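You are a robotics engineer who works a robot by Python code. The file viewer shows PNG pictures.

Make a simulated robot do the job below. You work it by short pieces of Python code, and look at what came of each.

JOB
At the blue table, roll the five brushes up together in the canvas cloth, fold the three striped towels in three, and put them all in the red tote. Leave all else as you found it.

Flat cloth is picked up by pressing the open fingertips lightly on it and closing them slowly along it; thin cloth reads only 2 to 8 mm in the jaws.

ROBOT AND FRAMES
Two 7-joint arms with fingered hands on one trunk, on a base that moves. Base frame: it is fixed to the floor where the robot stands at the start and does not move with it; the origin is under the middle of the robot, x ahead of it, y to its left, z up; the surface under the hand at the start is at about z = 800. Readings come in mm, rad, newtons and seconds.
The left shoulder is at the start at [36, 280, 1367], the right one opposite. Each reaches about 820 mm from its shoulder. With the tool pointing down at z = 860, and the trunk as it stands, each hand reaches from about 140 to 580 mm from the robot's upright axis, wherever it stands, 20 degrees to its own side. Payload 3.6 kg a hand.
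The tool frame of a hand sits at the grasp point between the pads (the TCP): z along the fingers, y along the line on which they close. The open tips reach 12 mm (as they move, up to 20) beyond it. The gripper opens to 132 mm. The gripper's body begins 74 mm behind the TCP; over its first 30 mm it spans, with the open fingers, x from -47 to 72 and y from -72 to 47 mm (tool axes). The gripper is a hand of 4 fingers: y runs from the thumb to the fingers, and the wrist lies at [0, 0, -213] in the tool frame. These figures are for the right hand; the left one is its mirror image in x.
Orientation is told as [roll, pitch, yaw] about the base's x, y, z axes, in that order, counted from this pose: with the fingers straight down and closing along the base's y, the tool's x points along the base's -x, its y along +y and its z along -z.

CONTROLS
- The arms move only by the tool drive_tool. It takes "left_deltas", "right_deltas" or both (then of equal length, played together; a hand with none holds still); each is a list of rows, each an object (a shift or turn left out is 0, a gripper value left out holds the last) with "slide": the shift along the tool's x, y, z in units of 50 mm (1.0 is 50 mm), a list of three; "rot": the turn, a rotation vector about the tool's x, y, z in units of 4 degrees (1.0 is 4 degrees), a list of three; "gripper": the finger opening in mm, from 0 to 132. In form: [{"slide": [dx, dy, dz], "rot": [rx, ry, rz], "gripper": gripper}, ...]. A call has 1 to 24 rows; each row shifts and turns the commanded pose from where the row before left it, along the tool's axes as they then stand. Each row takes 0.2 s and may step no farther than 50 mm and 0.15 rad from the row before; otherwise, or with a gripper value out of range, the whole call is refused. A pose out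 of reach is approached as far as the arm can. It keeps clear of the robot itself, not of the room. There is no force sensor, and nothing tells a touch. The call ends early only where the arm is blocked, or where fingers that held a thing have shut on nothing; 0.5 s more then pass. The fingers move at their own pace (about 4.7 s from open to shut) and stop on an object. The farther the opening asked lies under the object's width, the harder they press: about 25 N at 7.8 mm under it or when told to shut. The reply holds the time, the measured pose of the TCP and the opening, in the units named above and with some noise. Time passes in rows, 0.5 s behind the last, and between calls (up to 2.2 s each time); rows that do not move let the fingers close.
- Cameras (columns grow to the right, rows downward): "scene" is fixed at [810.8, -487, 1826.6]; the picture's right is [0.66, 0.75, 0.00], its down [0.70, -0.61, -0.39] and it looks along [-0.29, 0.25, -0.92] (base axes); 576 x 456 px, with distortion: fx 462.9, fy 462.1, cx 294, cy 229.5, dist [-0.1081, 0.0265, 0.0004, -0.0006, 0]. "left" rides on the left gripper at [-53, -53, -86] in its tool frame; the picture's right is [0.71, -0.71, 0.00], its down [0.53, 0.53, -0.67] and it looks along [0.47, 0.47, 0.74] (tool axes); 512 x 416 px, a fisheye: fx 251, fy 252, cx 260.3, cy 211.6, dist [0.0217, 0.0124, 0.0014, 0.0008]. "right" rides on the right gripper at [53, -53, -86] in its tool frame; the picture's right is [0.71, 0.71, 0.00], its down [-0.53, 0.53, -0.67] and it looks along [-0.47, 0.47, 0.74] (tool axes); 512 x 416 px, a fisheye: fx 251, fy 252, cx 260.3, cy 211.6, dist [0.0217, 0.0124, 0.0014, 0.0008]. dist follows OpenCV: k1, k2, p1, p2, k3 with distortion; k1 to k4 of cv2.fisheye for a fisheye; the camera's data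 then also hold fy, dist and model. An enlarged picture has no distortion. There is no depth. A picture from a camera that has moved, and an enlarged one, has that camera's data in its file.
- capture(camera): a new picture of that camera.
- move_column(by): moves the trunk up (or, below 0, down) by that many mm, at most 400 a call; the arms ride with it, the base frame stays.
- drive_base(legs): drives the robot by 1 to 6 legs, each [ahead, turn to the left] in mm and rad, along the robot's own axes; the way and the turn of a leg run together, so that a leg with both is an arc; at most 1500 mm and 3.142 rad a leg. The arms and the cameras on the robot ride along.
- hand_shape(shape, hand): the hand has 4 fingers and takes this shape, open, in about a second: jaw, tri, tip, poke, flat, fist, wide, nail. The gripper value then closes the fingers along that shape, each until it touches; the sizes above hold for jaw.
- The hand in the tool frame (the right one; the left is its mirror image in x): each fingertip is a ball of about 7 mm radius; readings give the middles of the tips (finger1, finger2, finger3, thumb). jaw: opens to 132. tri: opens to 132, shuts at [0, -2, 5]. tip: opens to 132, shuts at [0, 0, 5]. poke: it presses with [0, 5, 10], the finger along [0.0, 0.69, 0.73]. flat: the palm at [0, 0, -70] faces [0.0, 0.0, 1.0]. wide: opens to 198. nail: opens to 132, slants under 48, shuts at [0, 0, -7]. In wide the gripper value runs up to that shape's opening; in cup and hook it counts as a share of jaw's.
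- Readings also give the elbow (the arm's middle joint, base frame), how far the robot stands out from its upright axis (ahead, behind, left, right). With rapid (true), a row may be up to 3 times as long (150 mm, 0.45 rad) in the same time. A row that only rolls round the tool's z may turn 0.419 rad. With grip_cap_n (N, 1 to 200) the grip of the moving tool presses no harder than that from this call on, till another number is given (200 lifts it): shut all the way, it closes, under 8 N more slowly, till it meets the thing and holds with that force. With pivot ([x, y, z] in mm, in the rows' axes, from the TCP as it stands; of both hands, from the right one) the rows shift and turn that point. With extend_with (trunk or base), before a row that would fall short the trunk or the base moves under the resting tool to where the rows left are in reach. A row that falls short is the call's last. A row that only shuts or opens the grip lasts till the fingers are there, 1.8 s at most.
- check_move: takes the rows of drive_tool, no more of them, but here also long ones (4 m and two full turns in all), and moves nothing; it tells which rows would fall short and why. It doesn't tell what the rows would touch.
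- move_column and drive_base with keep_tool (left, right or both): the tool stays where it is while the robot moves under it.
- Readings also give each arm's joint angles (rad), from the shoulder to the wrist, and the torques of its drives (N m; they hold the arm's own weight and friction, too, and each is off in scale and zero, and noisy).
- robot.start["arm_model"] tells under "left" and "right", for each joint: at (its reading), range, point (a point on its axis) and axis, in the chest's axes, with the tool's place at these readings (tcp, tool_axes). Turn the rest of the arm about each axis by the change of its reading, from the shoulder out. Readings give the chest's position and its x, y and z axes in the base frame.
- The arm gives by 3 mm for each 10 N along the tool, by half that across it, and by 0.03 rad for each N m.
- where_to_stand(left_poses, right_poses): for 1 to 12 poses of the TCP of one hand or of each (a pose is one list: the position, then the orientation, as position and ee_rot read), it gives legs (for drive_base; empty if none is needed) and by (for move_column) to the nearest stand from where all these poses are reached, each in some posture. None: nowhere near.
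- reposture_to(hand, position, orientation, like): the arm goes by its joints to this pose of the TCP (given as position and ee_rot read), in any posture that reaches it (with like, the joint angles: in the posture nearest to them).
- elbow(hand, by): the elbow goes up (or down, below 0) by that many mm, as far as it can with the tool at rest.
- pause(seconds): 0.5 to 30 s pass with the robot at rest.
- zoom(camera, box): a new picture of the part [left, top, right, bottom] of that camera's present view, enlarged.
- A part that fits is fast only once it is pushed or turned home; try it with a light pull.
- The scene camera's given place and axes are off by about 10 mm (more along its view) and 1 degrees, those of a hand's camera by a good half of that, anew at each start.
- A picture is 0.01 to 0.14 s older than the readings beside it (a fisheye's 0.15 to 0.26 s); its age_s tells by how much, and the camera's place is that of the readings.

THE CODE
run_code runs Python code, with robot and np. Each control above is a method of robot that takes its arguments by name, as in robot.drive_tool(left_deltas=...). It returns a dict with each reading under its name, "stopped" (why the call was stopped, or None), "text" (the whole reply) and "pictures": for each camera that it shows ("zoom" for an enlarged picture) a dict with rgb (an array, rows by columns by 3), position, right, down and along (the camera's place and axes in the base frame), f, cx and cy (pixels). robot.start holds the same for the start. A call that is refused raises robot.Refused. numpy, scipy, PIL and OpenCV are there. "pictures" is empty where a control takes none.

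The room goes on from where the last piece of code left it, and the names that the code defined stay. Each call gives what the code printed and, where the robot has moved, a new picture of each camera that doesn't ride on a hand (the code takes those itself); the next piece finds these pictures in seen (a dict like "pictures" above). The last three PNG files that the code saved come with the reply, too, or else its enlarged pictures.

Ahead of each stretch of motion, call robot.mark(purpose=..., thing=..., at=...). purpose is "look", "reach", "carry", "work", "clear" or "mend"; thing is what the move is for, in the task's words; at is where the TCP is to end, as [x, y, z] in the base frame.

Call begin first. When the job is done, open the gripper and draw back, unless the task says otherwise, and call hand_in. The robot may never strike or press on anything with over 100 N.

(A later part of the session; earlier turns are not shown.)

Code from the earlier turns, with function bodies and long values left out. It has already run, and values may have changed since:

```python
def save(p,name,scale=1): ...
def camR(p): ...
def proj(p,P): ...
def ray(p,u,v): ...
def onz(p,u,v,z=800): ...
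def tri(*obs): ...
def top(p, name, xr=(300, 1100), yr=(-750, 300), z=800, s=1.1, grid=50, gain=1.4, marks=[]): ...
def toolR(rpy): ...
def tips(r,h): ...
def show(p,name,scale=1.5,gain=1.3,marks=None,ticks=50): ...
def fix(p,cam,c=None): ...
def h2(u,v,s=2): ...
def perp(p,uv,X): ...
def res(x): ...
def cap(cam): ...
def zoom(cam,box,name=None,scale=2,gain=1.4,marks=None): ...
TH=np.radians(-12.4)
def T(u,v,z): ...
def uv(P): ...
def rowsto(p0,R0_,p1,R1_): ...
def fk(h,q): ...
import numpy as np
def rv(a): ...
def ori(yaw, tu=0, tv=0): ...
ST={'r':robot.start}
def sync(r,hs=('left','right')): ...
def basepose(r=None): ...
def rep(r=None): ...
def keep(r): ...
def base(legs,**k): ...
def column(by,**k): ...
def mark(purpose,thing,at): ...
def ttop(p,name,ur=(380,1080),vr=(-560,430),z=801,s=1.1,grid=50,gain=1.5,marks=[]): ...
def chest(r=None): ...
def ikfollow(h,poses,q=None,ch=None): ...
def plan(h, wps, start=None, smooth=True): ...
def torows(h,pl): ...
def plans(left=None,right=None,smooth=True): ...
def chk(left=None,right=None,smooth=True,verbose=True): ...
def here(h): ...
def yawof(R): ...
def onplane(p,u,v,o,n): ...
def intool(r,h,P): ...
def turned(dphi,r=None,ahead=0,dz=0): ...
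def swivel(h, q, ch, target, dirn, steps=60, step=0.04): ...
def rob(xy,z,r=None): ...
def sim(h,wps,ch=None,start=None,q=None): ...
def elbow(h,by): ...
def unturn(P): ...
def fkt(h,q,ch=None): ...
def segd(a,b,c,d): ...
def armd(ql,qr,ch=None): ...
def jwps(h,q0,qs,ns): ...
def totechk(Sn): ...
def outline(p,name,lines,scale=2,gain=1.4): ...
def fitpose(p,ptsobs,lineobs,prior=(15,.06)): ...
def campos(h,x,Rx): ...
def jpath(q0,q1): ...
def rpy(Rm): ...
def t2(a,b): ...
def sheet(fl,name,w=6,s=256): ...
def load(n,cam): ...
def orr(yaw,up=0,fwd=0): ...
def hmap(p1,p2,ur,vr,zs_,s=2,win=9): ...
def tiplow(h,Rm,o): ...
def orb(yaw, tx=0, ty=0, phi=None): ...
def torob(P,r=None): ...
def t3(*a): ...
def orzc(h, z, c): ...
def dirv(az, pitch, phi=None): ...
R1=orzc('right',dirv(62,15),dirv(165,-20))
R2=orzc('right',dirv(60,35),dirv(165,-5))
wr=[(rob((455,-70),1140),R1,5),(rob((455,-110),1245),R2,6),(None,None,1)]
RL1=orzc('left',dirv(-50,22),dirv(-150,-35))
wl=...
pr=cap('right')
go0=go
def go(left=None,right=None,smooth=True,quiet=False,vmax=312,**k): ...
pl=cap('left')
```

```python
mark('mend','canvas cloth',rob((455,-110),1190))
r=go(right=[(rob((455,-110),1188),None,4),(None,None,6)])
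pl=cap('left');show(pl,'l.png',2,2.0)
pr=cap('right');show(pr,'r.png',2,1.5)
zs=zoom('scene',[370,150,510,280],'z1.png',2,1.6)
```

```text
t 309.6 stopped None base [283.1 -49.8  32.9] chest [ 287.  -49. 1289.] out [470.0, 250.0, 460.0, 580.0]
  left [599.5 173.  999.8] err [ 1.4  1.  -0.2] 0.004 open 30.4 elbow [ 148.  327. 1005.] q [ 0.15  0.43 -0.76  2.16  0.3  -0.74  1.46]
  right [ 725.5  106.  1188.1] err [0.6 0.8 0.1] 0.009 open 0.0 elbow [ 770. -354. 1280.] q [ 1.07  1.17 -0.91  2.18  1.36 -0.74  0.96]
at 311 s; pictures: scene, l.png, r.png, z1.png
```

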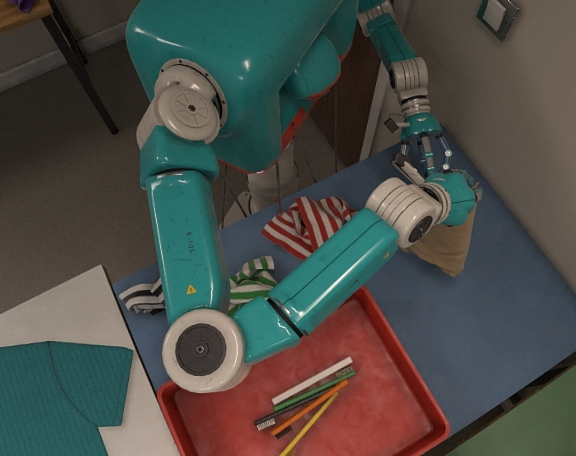

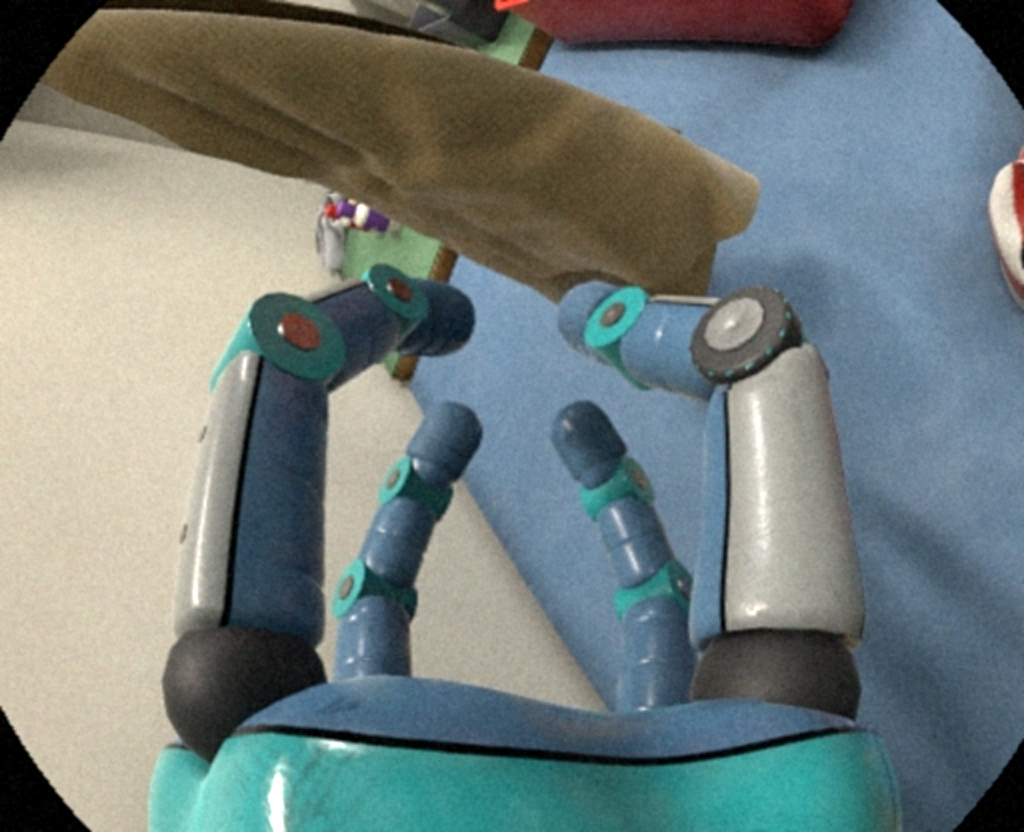

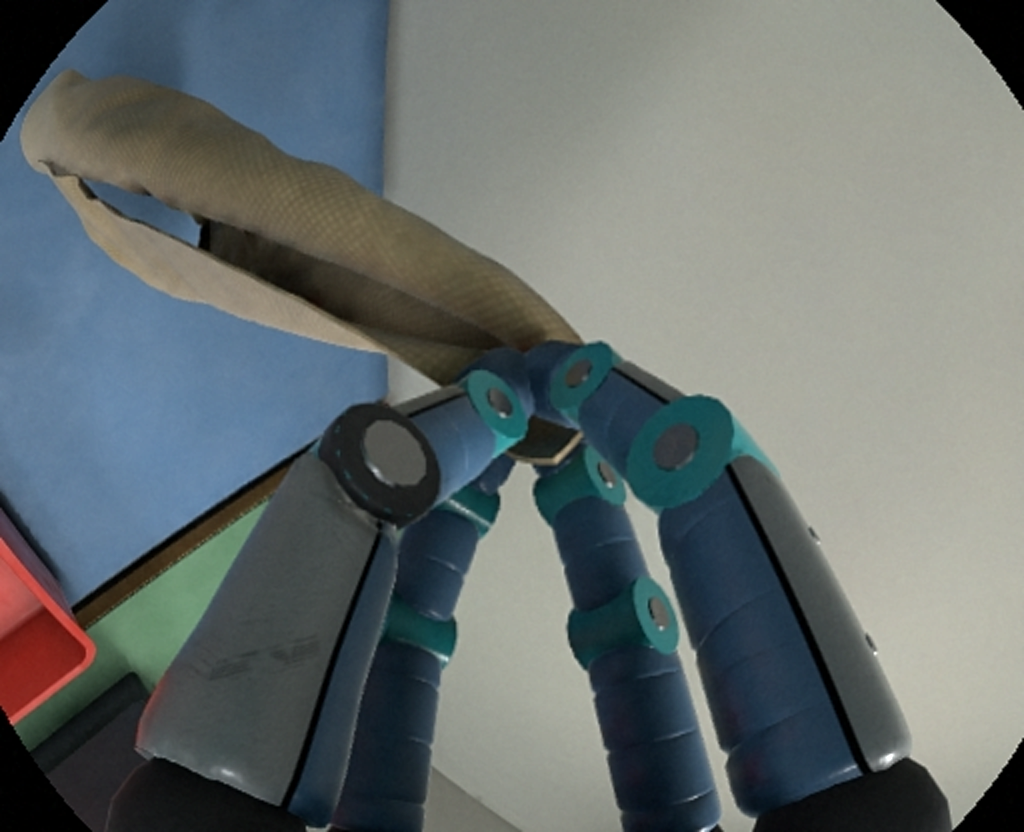

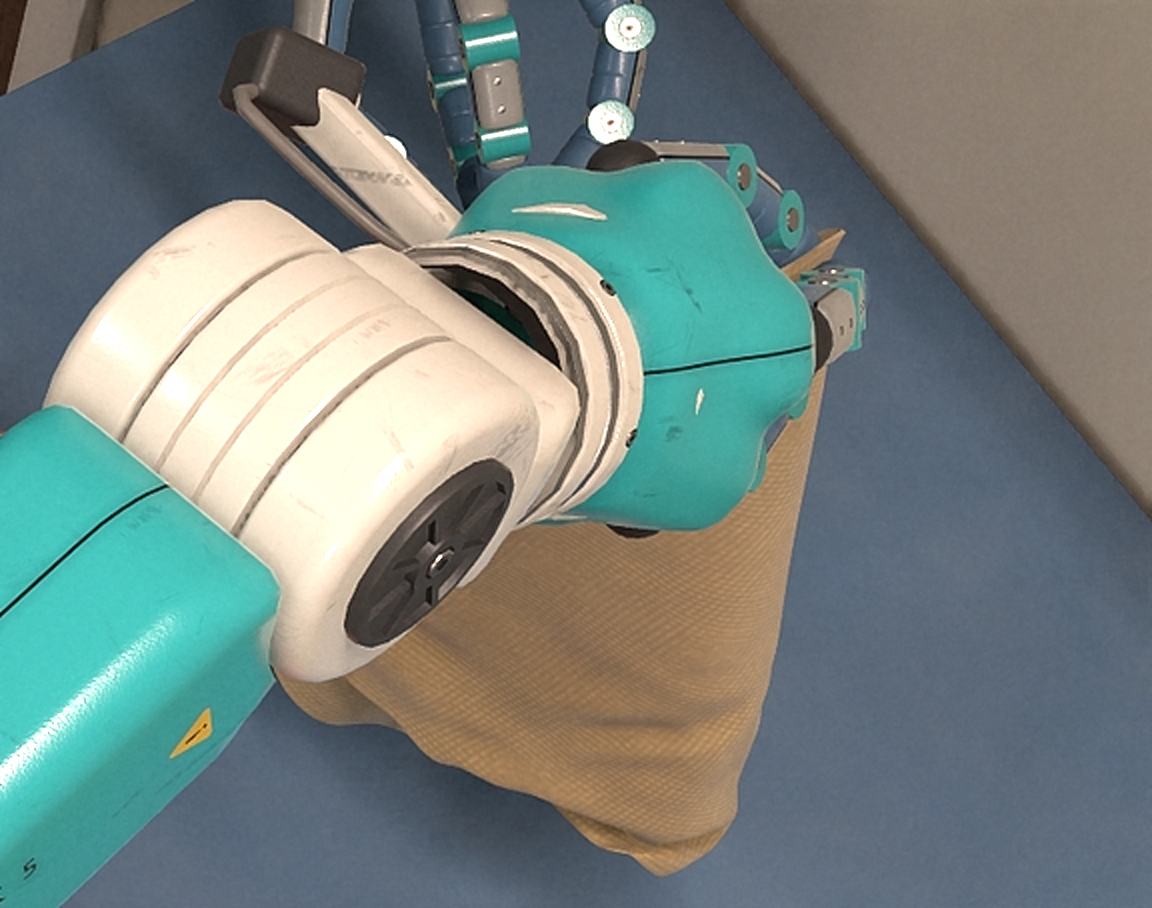

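```python
pl=cap('left');show(pl,'l.png',2,2.0)
pr=cap('right');show(pr,'r.png',2,1.5)
zr=zoom('right',[0,20,150,170],'b.png',2,1.8)
```

```text
at 314 s; pictures: l.png, r.png, b.png
```

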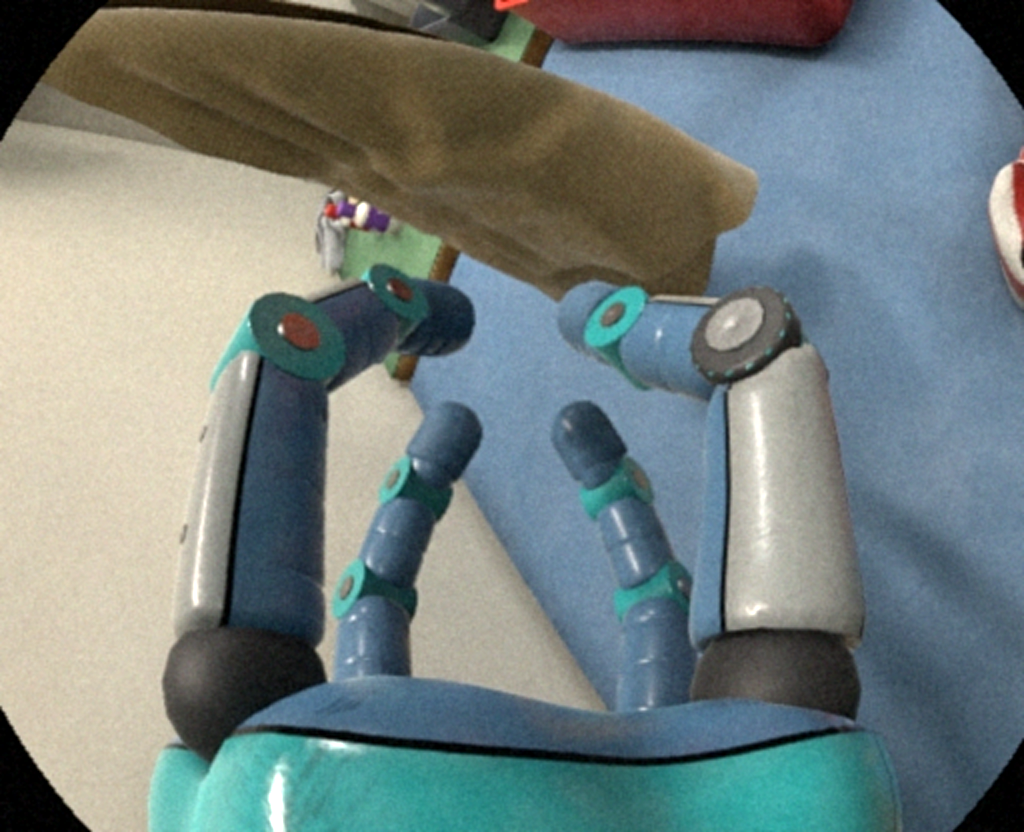

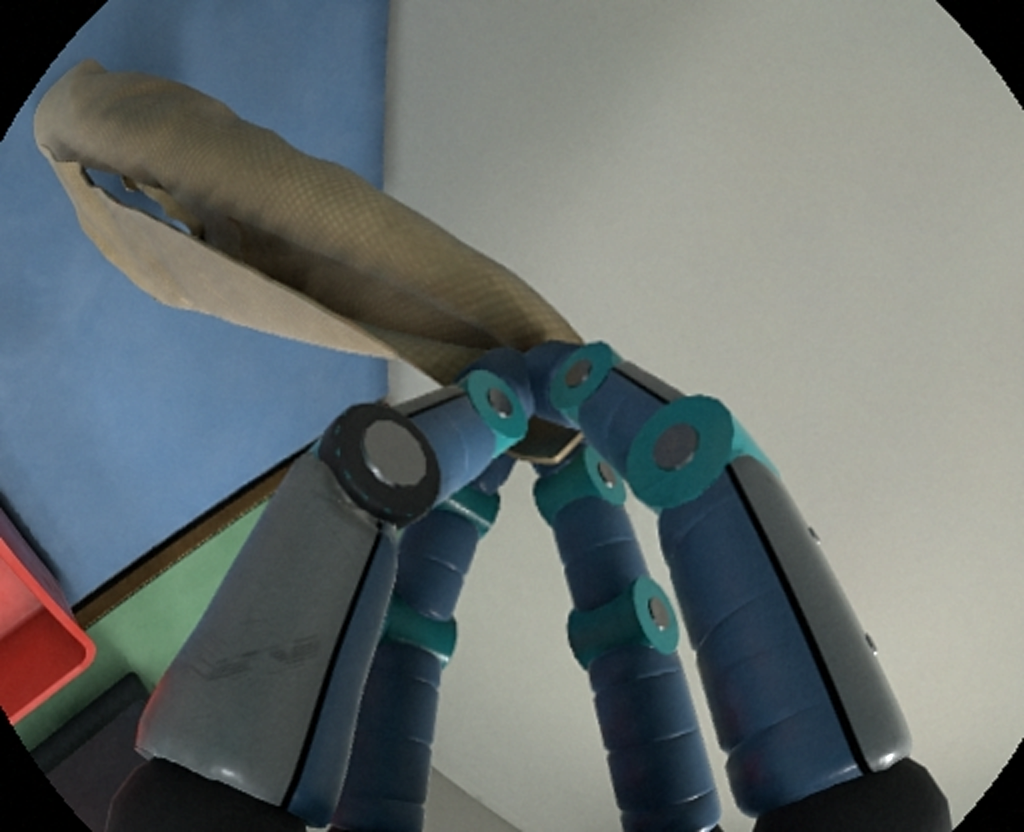

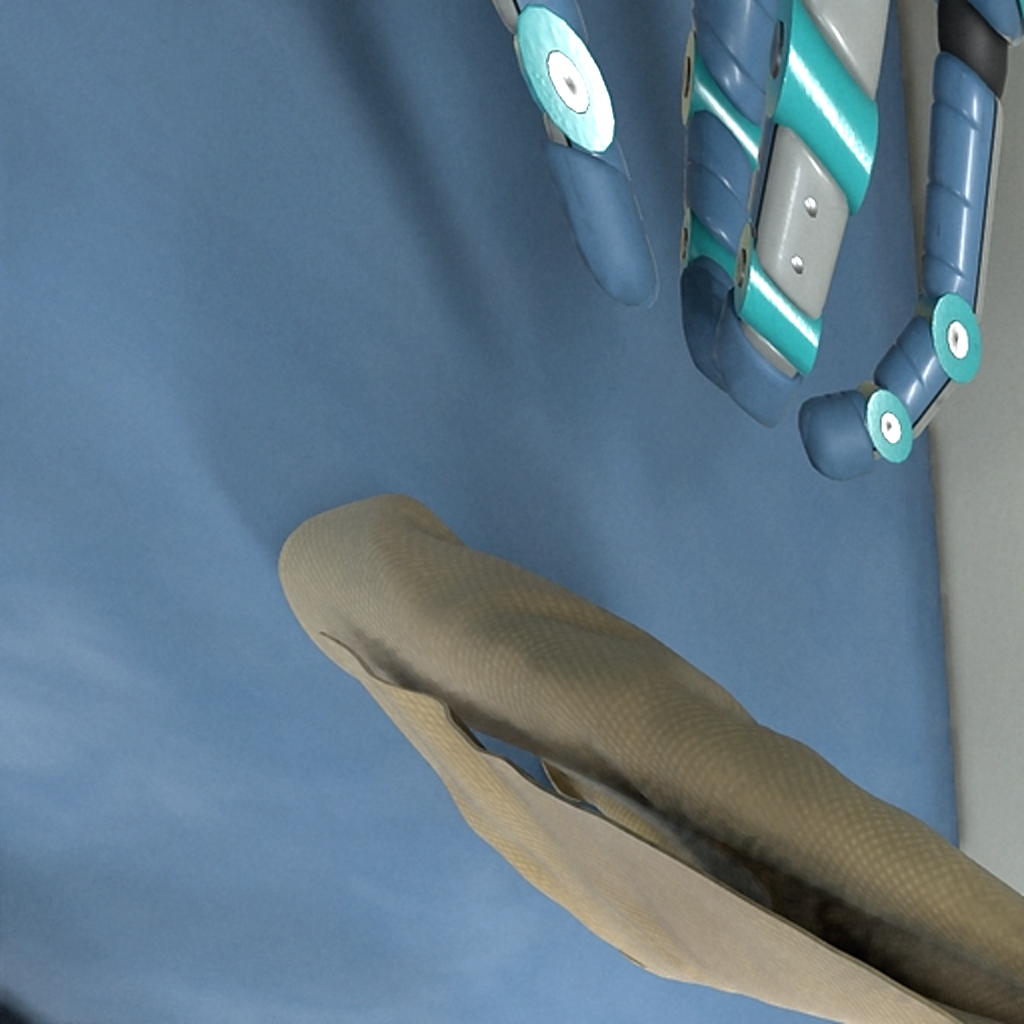

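```python
def onsph(p,x,y,c,d):
    o=np.array(p['position']);e=ray(p,*h2(x,y));e=np.array(e[1] if isinstance(e,tuple) else e,float).ravel();e/=np.linalg.norm(e)
    b=e@(o-c);t=-b+np.sqrt(b*b-((o-c)@(o-c)-d*d));return o+t*e
pB=np.array(ST['r']['right_position'])
Cc=onsph(zr,322,633,pB,278);print(np.round(torob(Cc)),np.round(uv(Cc)))
for nm,x,y,d in [('edge250',445,705,235),('edge',505,762,200),('farfold',645,970,325),('lower edge',475,825,295),('tube',282,570,300),('tube2',400,497,290)]:
    print(nm,np.round(torob(onsph(zr,x,y,pB,d))))
print('cam',np.round(torob(zr['position'])),'pinch',np.round(torob(pB)))
print(proj(pl,Cc)*2)
t3((zr,300,520),(pl,755,190))
```

```text
[ 403. -106.  915.] [679.  80. 915.]
edge250 [ 419. -104.  956.]
edge [ 425. -110.  990.]
farfold [ 538. -140.  875.]
lower edge [ 456. -127.  894.]
tube [394. -97. 895.]
tube2 [393. -60. 909.]
cam [ 370. -131. 1223.] pinch [ 456. -110. 1188.]
[682.204 137.078]
uv [653.  90. 893.] rob [387. -84. 893.] [3.1, 3.1]
at 314 s; pictures: none, as the robot has not moved
```

```python
RL2=orzc('left',dirv(-15,18),dirv(-105,0))
wl=[(rob((368,0),1003),RL2,9,[24]+[None]*8),(None,None,5)]
wr=[(rob((470,-25),1186),None,9),(None,None,5)]
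sim('left',wl+[(rob((445,-25),995),None,4),(rob((432,-22),915),None,5)]);sim('right',wr);chk(left=wl,right=wr)
mark('mend','canvas cloth',rob((432,-22),915))
r=go(left=wl,right=wr)
pl=cap('left');show(pl,'l.png',2,2.0)
zr=zoom('right',[0,20,150,170],'b.png',2,1.8)
zs=zoom('scene',[390,120,530,260],'z1.png',2,1.6)
```

```text
left [ 592.  150. 1003.] q [-0.15  0.01 -0.94  2.08 -0.83 -0.92  1.46] elbow [134. 162. 980.] maxv 307 err 0.0
    left None q [-0.15  0.01 -0.94  2.08 -0.83 -0.92  1.46] elbow [134. 162. 980.] maxv 162 err 0.0
    left [670. 171. 995.] q [ 0.05 -0.1  -0.8   1.84 -0.74 -0.87  1.47] elbow [206. 174. 984.] maxv 174 err 0.0
    left [658. 166. 915.] q [-0.04 -0.08 -0.79  1.64 -0.96 -0.65  1.71] elbow [182. 163. 981.] maxv 174 err 0.0
    right [ 691.  185. 1186.] q [ 1.18  0.88 -0.98  2.07  1.12 -0.85  1.16] elbow [ 782. -263. 1261.] maxv -263 err 0.0
    right None q [ 1.18  0.88 -0.98  2.07  1.12 -0.85  1.16] elbow [ 782. -263. 1261.] maxv -263 err 0.0
left rows 14 max step 4.1 rot 0.073 model: q [-0.15  0.01 -0.94  2.08 -0.83 -0.92  1.46] elbow [134. 162. 980.] max v 307 min z 978 err 0.0
right rows 14 max step 15.4 rot 0.000 model: q [ 1.18  0.88 -0.98  2.07  1.12 -0.85  1.16] elbow [ 782. -263. 1261.] max v -263 min z 1261 err 0.0
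['every row is in reach']
t 317.5 stopped None base [283.1 -49.8  32.9] chest [ 287.  -49. 1290.] out [490.0, 250.0, 350.0, 520.0]
  left [ 593.3  150.1 1002.7] err [ 1.3 -0.1 -0.3] 0.009 open 24.3 elbow [136. 166. 979.] q [-0.14  0.01 -0.94  2.09 -0.82 -0.93  1.47]
  right [ 692.4  185.4 1185.8] err [ 1.2  0.8 -0.2] 0.002 open 0.0 elbow [ 783. -263. 1264.] q [ 1.19  0.88 -0.99  2.07  1.13 -0.84  1.16]
at 319 s; pictures: scene, l.png, b.png, z1.png
```

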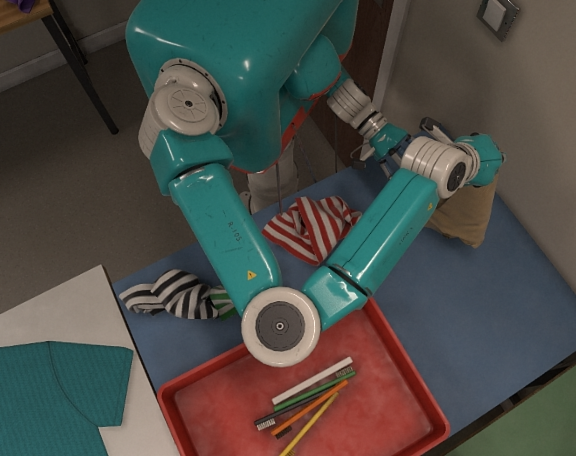

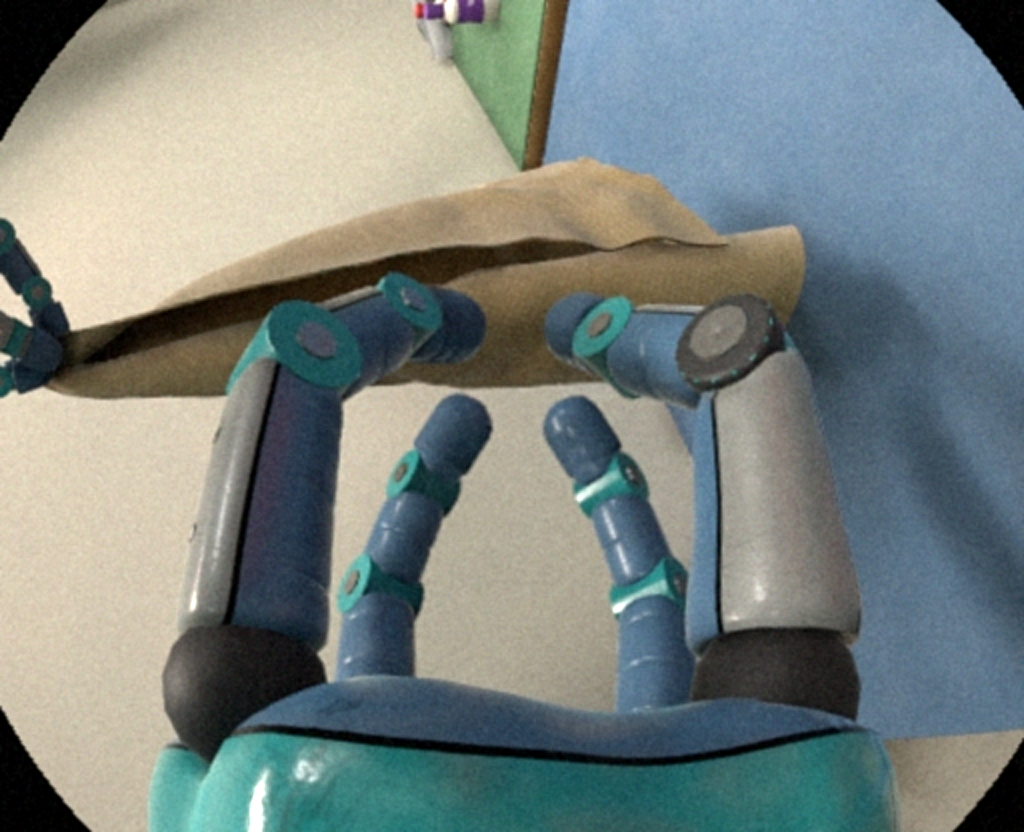

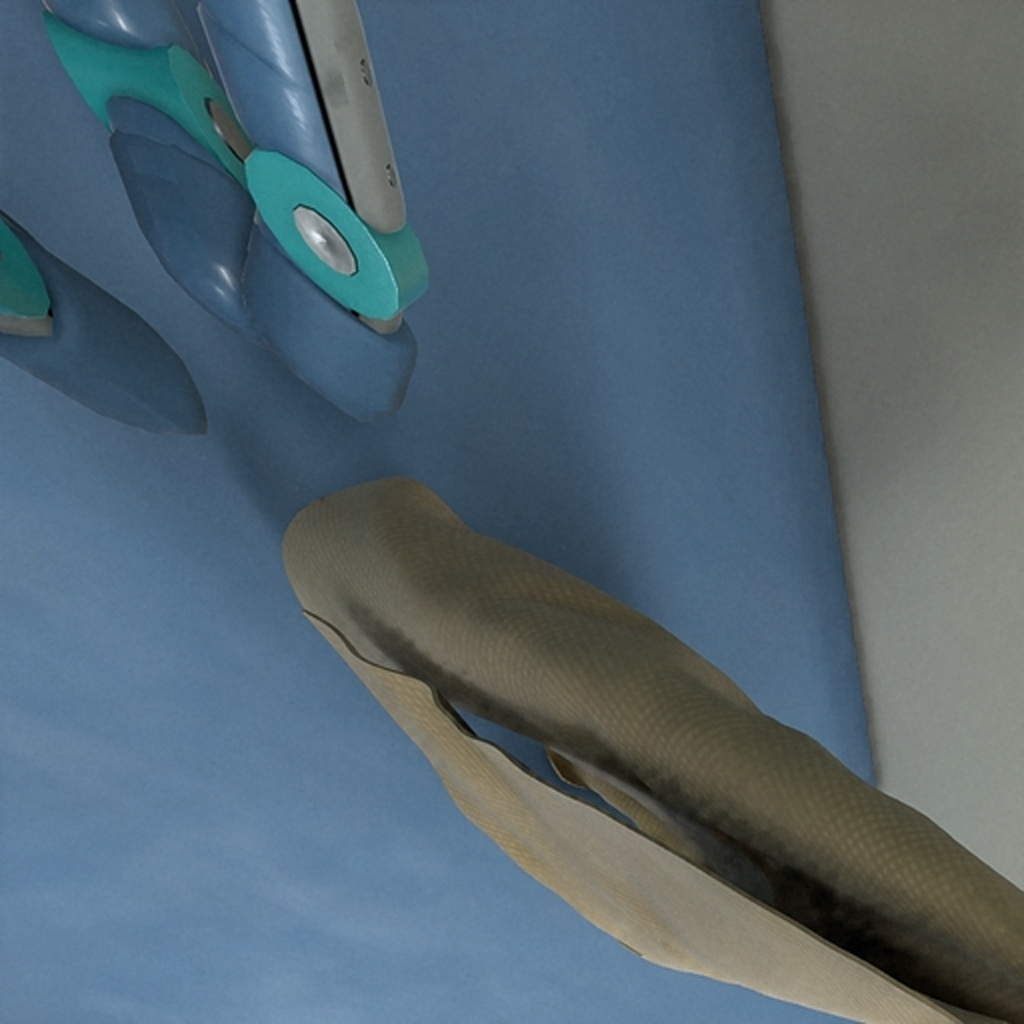

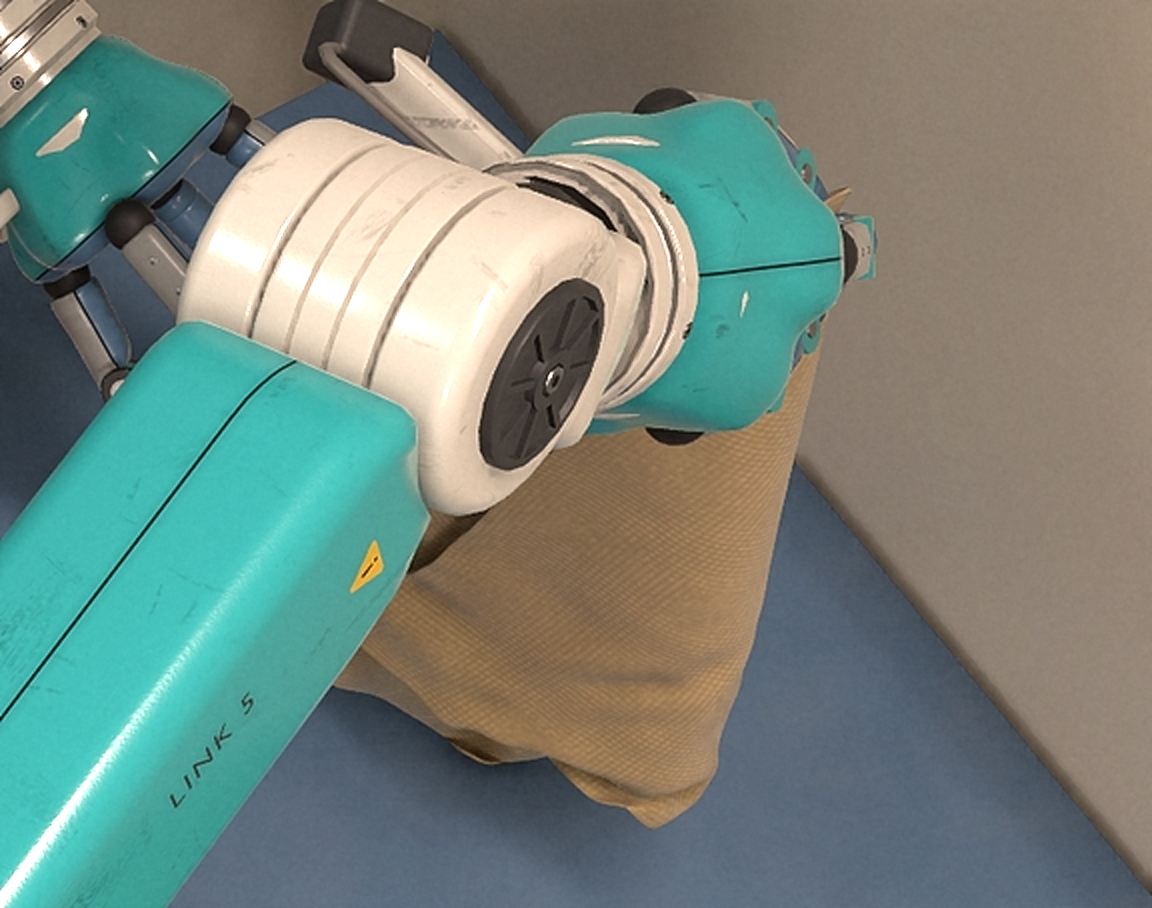

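```python
def curve3(pa,ptsa,pb,ptsb,show_=True):
    pb_=np.array(ptsb,float);d=np.r_[0,np.cumsum(np.linalg.norm(np.diff(pb_,axis=0),axis=1))];ss=np.arange(0,d[-1],2.);out=[]
    cand=np.stack([np.interp(ss,d,pb_[:,0]),np.interp(ss,d,pb_[:,1])],1)
    for a in ptsa:
        rs=[tri((pa,)+tuple(h2(*a)),(pb,)+tuple(h2(*c))) for c in cand];k=int(np.argmin([o[1][0] for o in rs]));out.append(rs[k][0])
        if show_: print(a,np.round(cand[k]),'rob',np.round(torob(rs[k][0])),'uv',np.round(uv(rs[k][0])),rs[k][1])
    return out
Cc=t3((pl,730,246),(zr,303,611))
ed=curve3(zr,[(357,655),(430,683),(475,737),(560,790),(640,835)],pl,[(730,246),(660,238),(608,250),(580,243),(540,239),(490,247),(440,251),(380,256),(300,275),(200,300)])
tb=curve3(zr,[(290,580),(380,650),(450,690),(550,735),(640,790)],pl,[(800,228),(720,238),(600,252),(500,268),(420,284),(330,300)])
```

```text
uv [645. 160. 906.] rob [417. -21. 906.] [0.7, 0.7]
(357, 655) [728. 246.] rob [429. -20. 897.] uv [654. 167. 897.] [0.0, 0.0]
(430, 683) [292. 277.] rob [ 415.  -28. 1050.] uv [ 647.  152. 1050.] [0.0, 0.0]
(475, 737) [728. 246.] rob [462. -14. 869.] uv [679. 189. 869.] [0.0, 0.0]
(560, 790) [621. 247.] rob [473. -15. 921.] uv [688. 194. 921.] [0.0, 0.0]
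(640, 835) [314. 272.] rob [ 450.  -24. 1048.] uv [ 674.  174. 1048.] [0.0, 0.0]
(290, 580) [540. 262.] rob [406. -23. 982.] uv [636. 152. 982.] [0.0, 0.0]
(380, 650) [570. 257.] rob [421. -21. 967.] uv [648. 161. 967.] [0.0, 0.0]
(450, 690) [528. 263.] rob [430. -19. 978.] uv [654. 168. 978.] [0.0, 0.0]
(550, 735) [414. 285.] rob [ 437.  -16. 1015.] uv [ 659.  175. 1015.] [0.0, 0.0]
(640, 790) [365. 294.] rob [ 450.  -14. 1031.] uv [ 668.  183. 1031.] [0.0, 0.0]
at 319 s; pictures: none, as the robot has not moved
```

```python
R3=orzc('right',dirv(70,82),dirv(165,0))
wr=[(rob((475,-45),1186),R3,9),(None,None,8)]
sim('right',wr);chk(right=wr)
r=go(right=wr)
pl=cap('left');show(pl,'l.png',2,2.0)
pr=cap('right');show(pr,'r.png',2,1.6)
zs=zoom('scene',[390,120,530,280],'z1.png',2,1.6)
```

```text
right [ 706.  171. 1186.] q [ 1.64  0.61 -1.2   1.52  1.71 -1.54  0.73] elbow [ 757. -142. 1361.] maxv -142 err 0.0
    right None q [ 1.64  0.61 -1.2   1.52  1.71 -1.54  0.73] elbow [ 757. -142. 1361.] maxv -142 err 0.0
right rows 17 max step 3.5 rot 0.093 model: q [ 1.64  0.61 -1.2   1.52  1.71 -1.54  0.73] elbow [ 757. -142. 1361.] max v -142 min z 1280 err 0.0
['every row is in reach']
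t 324.7 stopped None base [283.1 -49.8  32.9] chest [ 287.  -49. 1290.] out [520.0, 250.0, 350.0, 400.0]
  left [ 593.4  150.2 1002.7] err [ 1.4  0.  -0.3] 0.009 open 24.3 elbow [136. 166. 979.] q [-0.14  0.02 -0.94  2.09 -0.82 -0.93  1.47]
  right [ 707.4  170.8 1185.8] err [ 1.1  0.3 -0.2] 0.003 open 0.0 elbow [ 758. -141. 1358.] q [ 1.63  0.61 -1.18  1.52  1.7  -1.56  0.74]
at 326 s; pictures: scene, l.png, r.png, z1.png
```

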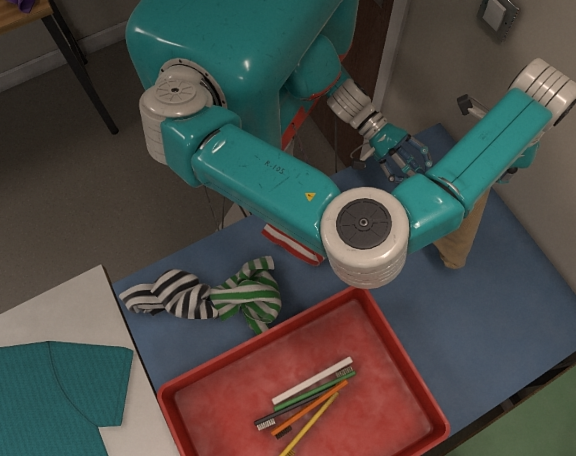

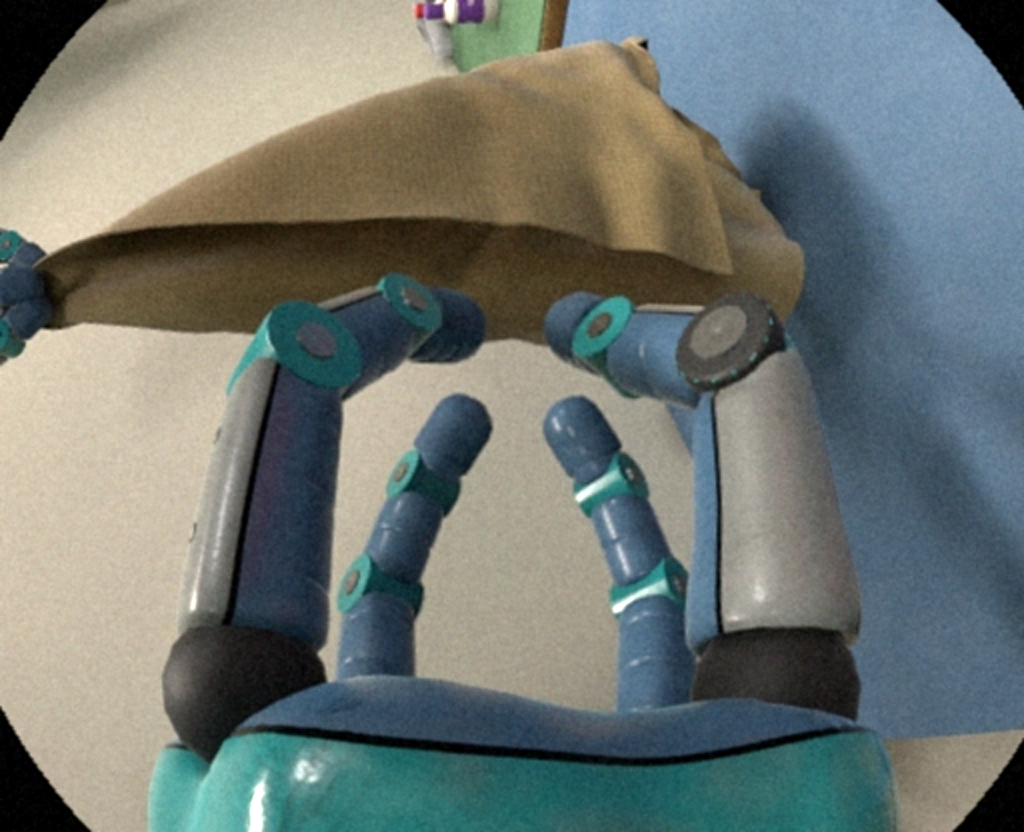

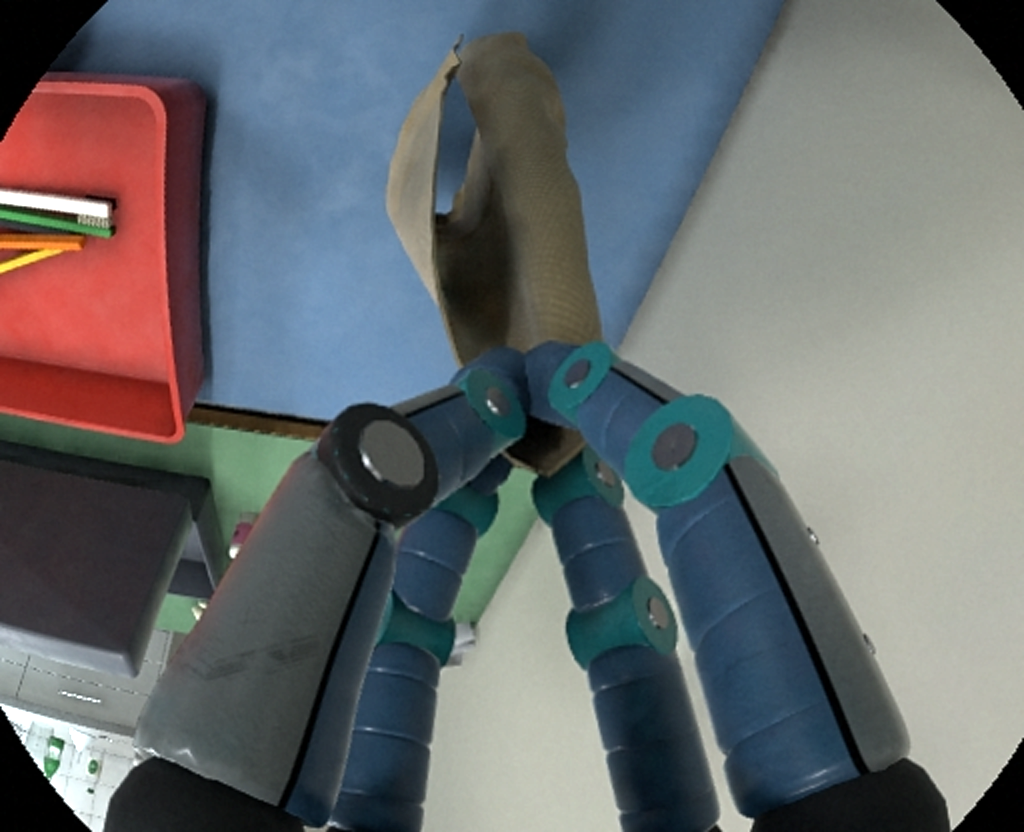

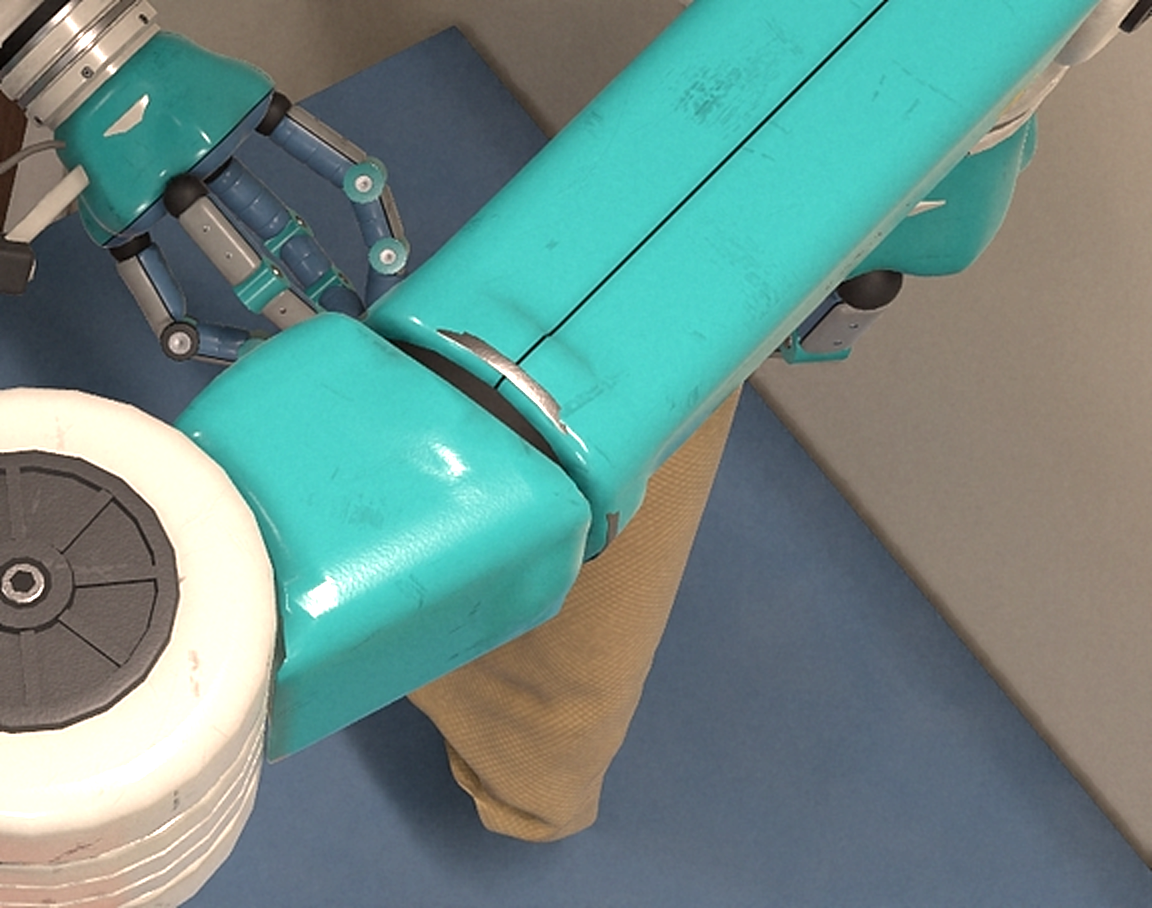

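```python
pl=cap('left');pr=cap('right');show(pl,'l.png',2,2.0);show(pr,'r.png',2,1.6)
Cc=t3((pl,733,273),(pr,463,35))
ed=curve3(pl,[(665,252),(600,243),(540,226),(480,221),(400,218),(300,222)],pr,[(463,35),(455,60),(446,85),(439,120),(435,170),(432,230),(440,300),(460,365)])
t3((pl,640,42),(pr,388,195));print(np.round(torob(pl['position'])),np.round(torob(pr['position'])))
```

```text
uv [637. 156. 912.] rob [409. -19. 912.] [5.8, 5.8]
(665, 252) [463.  35.] rob [410. -24. 939.] uv [640. 153. 939.] [2.2, 2.2]
(600, 243) [463.  35.] rob [410. -26. 962.] uv [642. 151. 962.] [0.5, 0.5]
(540, 226) [459.  48.] rob [416. -32. 978.] uv [650. 150. 978.] [0.1, 0.1]
(480, 221) [456.  58.] rob [420. -35. 995.] uv [654. 149. 995.] [0.0, 0.0]
(400, 218) [452.  69.] rob [ 423.  -38. 1018.] uv [ 659.  148. 1018.] [0.1, 0.1]
(300, 222) [446.  84.] rob [ 427.  -42. 1046.] uv [ 664.  147. 1046.] [0.1, 0.1]
uv [764. 128. 890.] rob [ 500. -112.  890.] [3.2, 3.2]
[ 274.  -45. 1028.] [ 410.  -39. 1254.]
at 329 s; pictures: l.png, r.png
```

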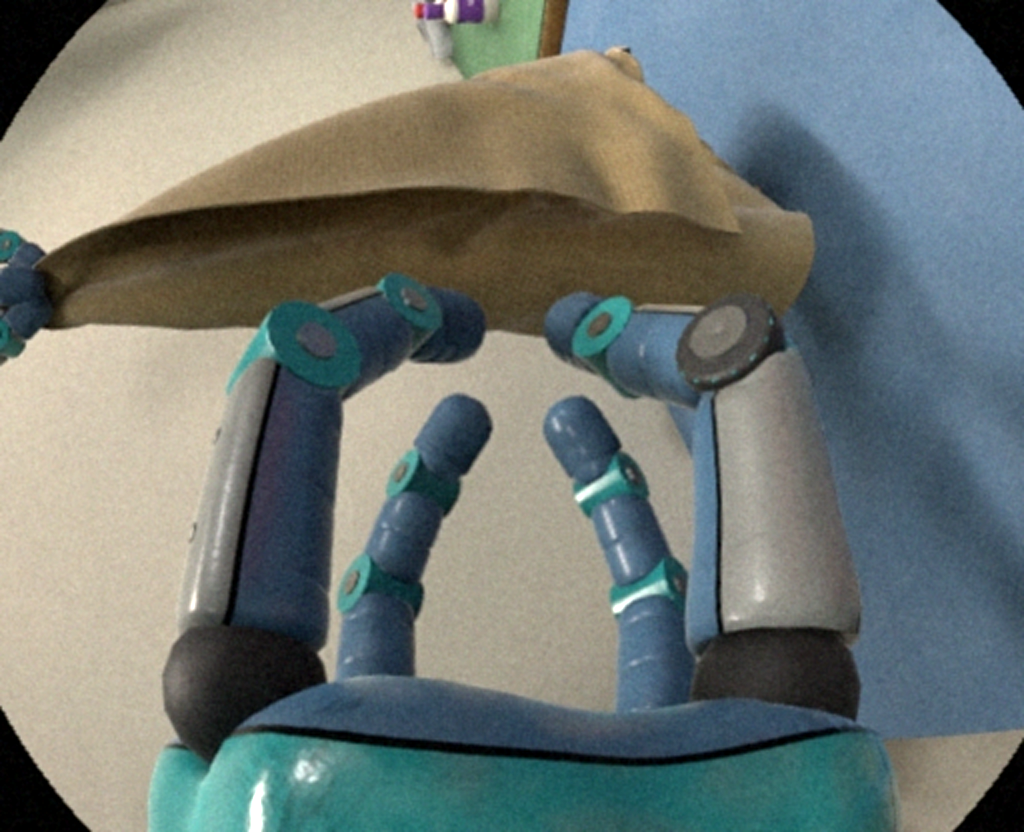

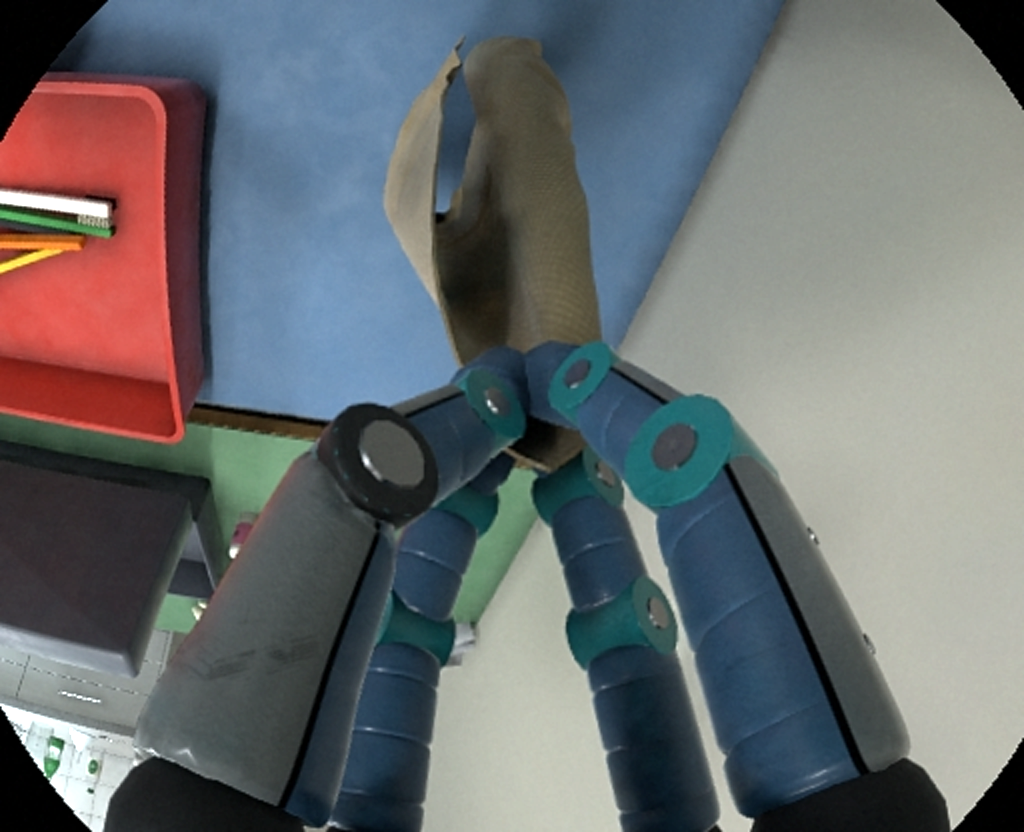

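```python
RL2=orzc('left',dirv(-28,18),dirv(-118,-5))
r=go(right=[(rob((475,-45),1146),None,5),(None,None,7)],left=[(rob((372,-8),975),RL2,5),(None,None,7)])
pl=cap('left');pr=cap('right');show(pl,'l.png',2,2.0);show(pr,'r.png',2,1.6)
```

```text
t 333.3 stopped None base [283.1 -49.8  32.9] chest [ 287.  -49. 1289.] out [520.0, 250.0, 380.0, 400.0]
  left [600.9 146.3 975. ] err [1.2 0.7 0. ] 0.005 open 24.3 elbow [133. 224. 978.] q [-0.05  0.17 -0.91  2.06 -0.54 -0.77  1.48]
  right [ 707.6  170.6 1146.4] err [1.3 0.1 0.4] 0.004 open 0.0 elbow [ 761. -144. 1340.] q [ 1.58  0.61 -1.23  1.55  1.66 -1.49  0.74]
at 334 s; pictures: scene, l.png, r.png
```

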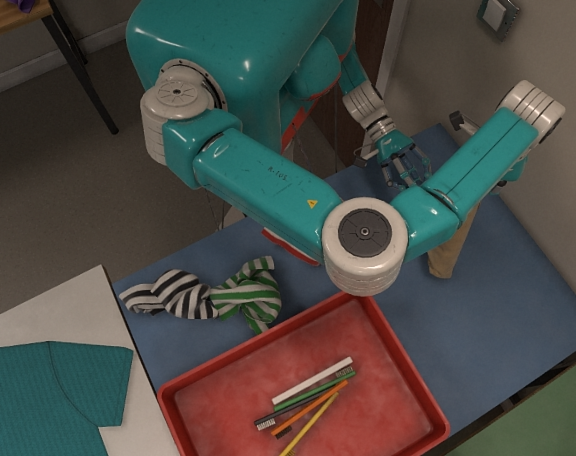

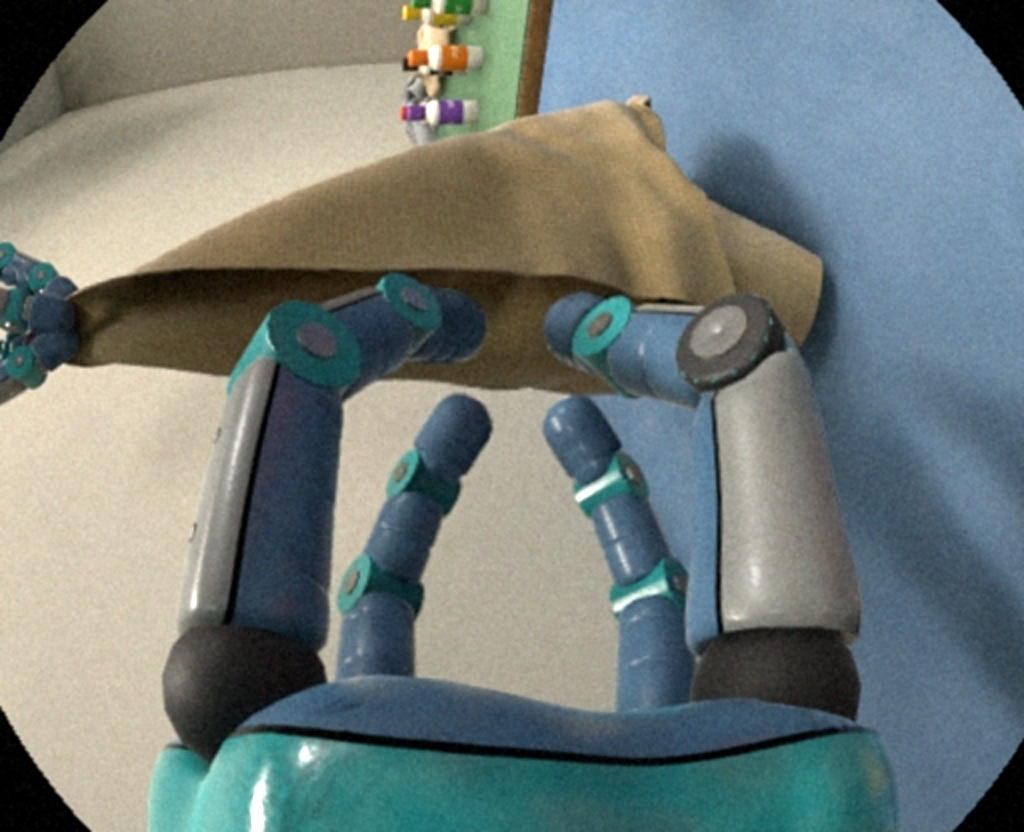

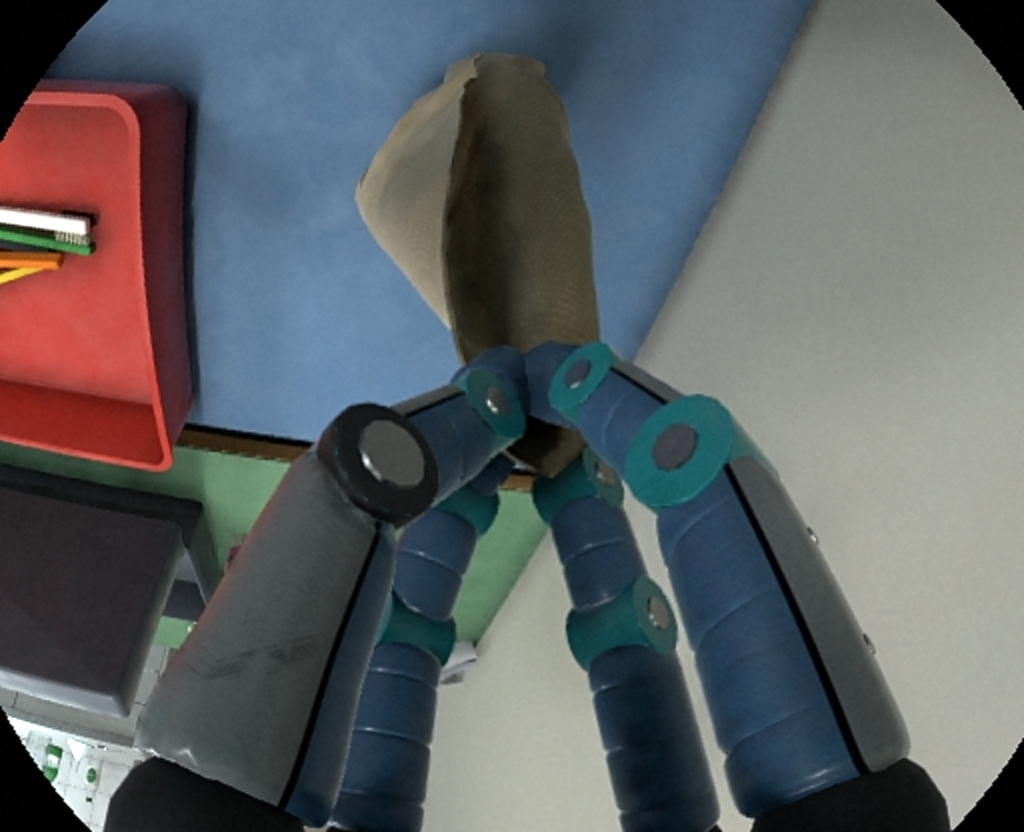

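```python
pl=cap('left');pr=cap('right');show(pl,'l.png',2,2.0);zr=zoom('right',[165,10,325,180],'r.png',2,1.9)
ed=curve3(pl,[(680,300),(610,283),(560,276),(480,271),(400,270),(300,270)],pr,[(483,55),(472,78),(463,95),(459,125),(452,160),(444,230),(448,300),(460,365)])
t3((pl,640,100),(pr,358,195));print(np.round(torob(pl['position'])),np.round(torob(pr['position'])))
```

```text
(680, 300) [477.  68.] rob [432. -24. 889.] uv [659. 165. 889.] [0.2, 0.2]
(610, 283) [470.  82.] rob [437. -31. 917.] uv [667. 161. 917.] [0.2, 0.2]
(560, 276) [466.  89.] rob [438. -35. 936.] uv [670. 159. 936.] [0.1, 0.1]
(480, 271) [462. 100.] rob [440. -38. 964.] uv [673. 157. 964.] [0.0, 0.0]
(400, 270) [460. 114.] rob [442. -41. 991.] uv [676. 156. 991.] [0.0, 0.0]
(300, 270) [456. 140.] rob [ 446.  -45. 1024.] uv [ 682.  155. 1024.] [0.0, 0.0]
uv [763. 110. 863.] rob [ 490. -127.  863.] [0.3, 0.3]
[ 272.  -30. 1005.] [ 410.  -39. 1215.]
at 337 s; pictures: l.png, r.png
```

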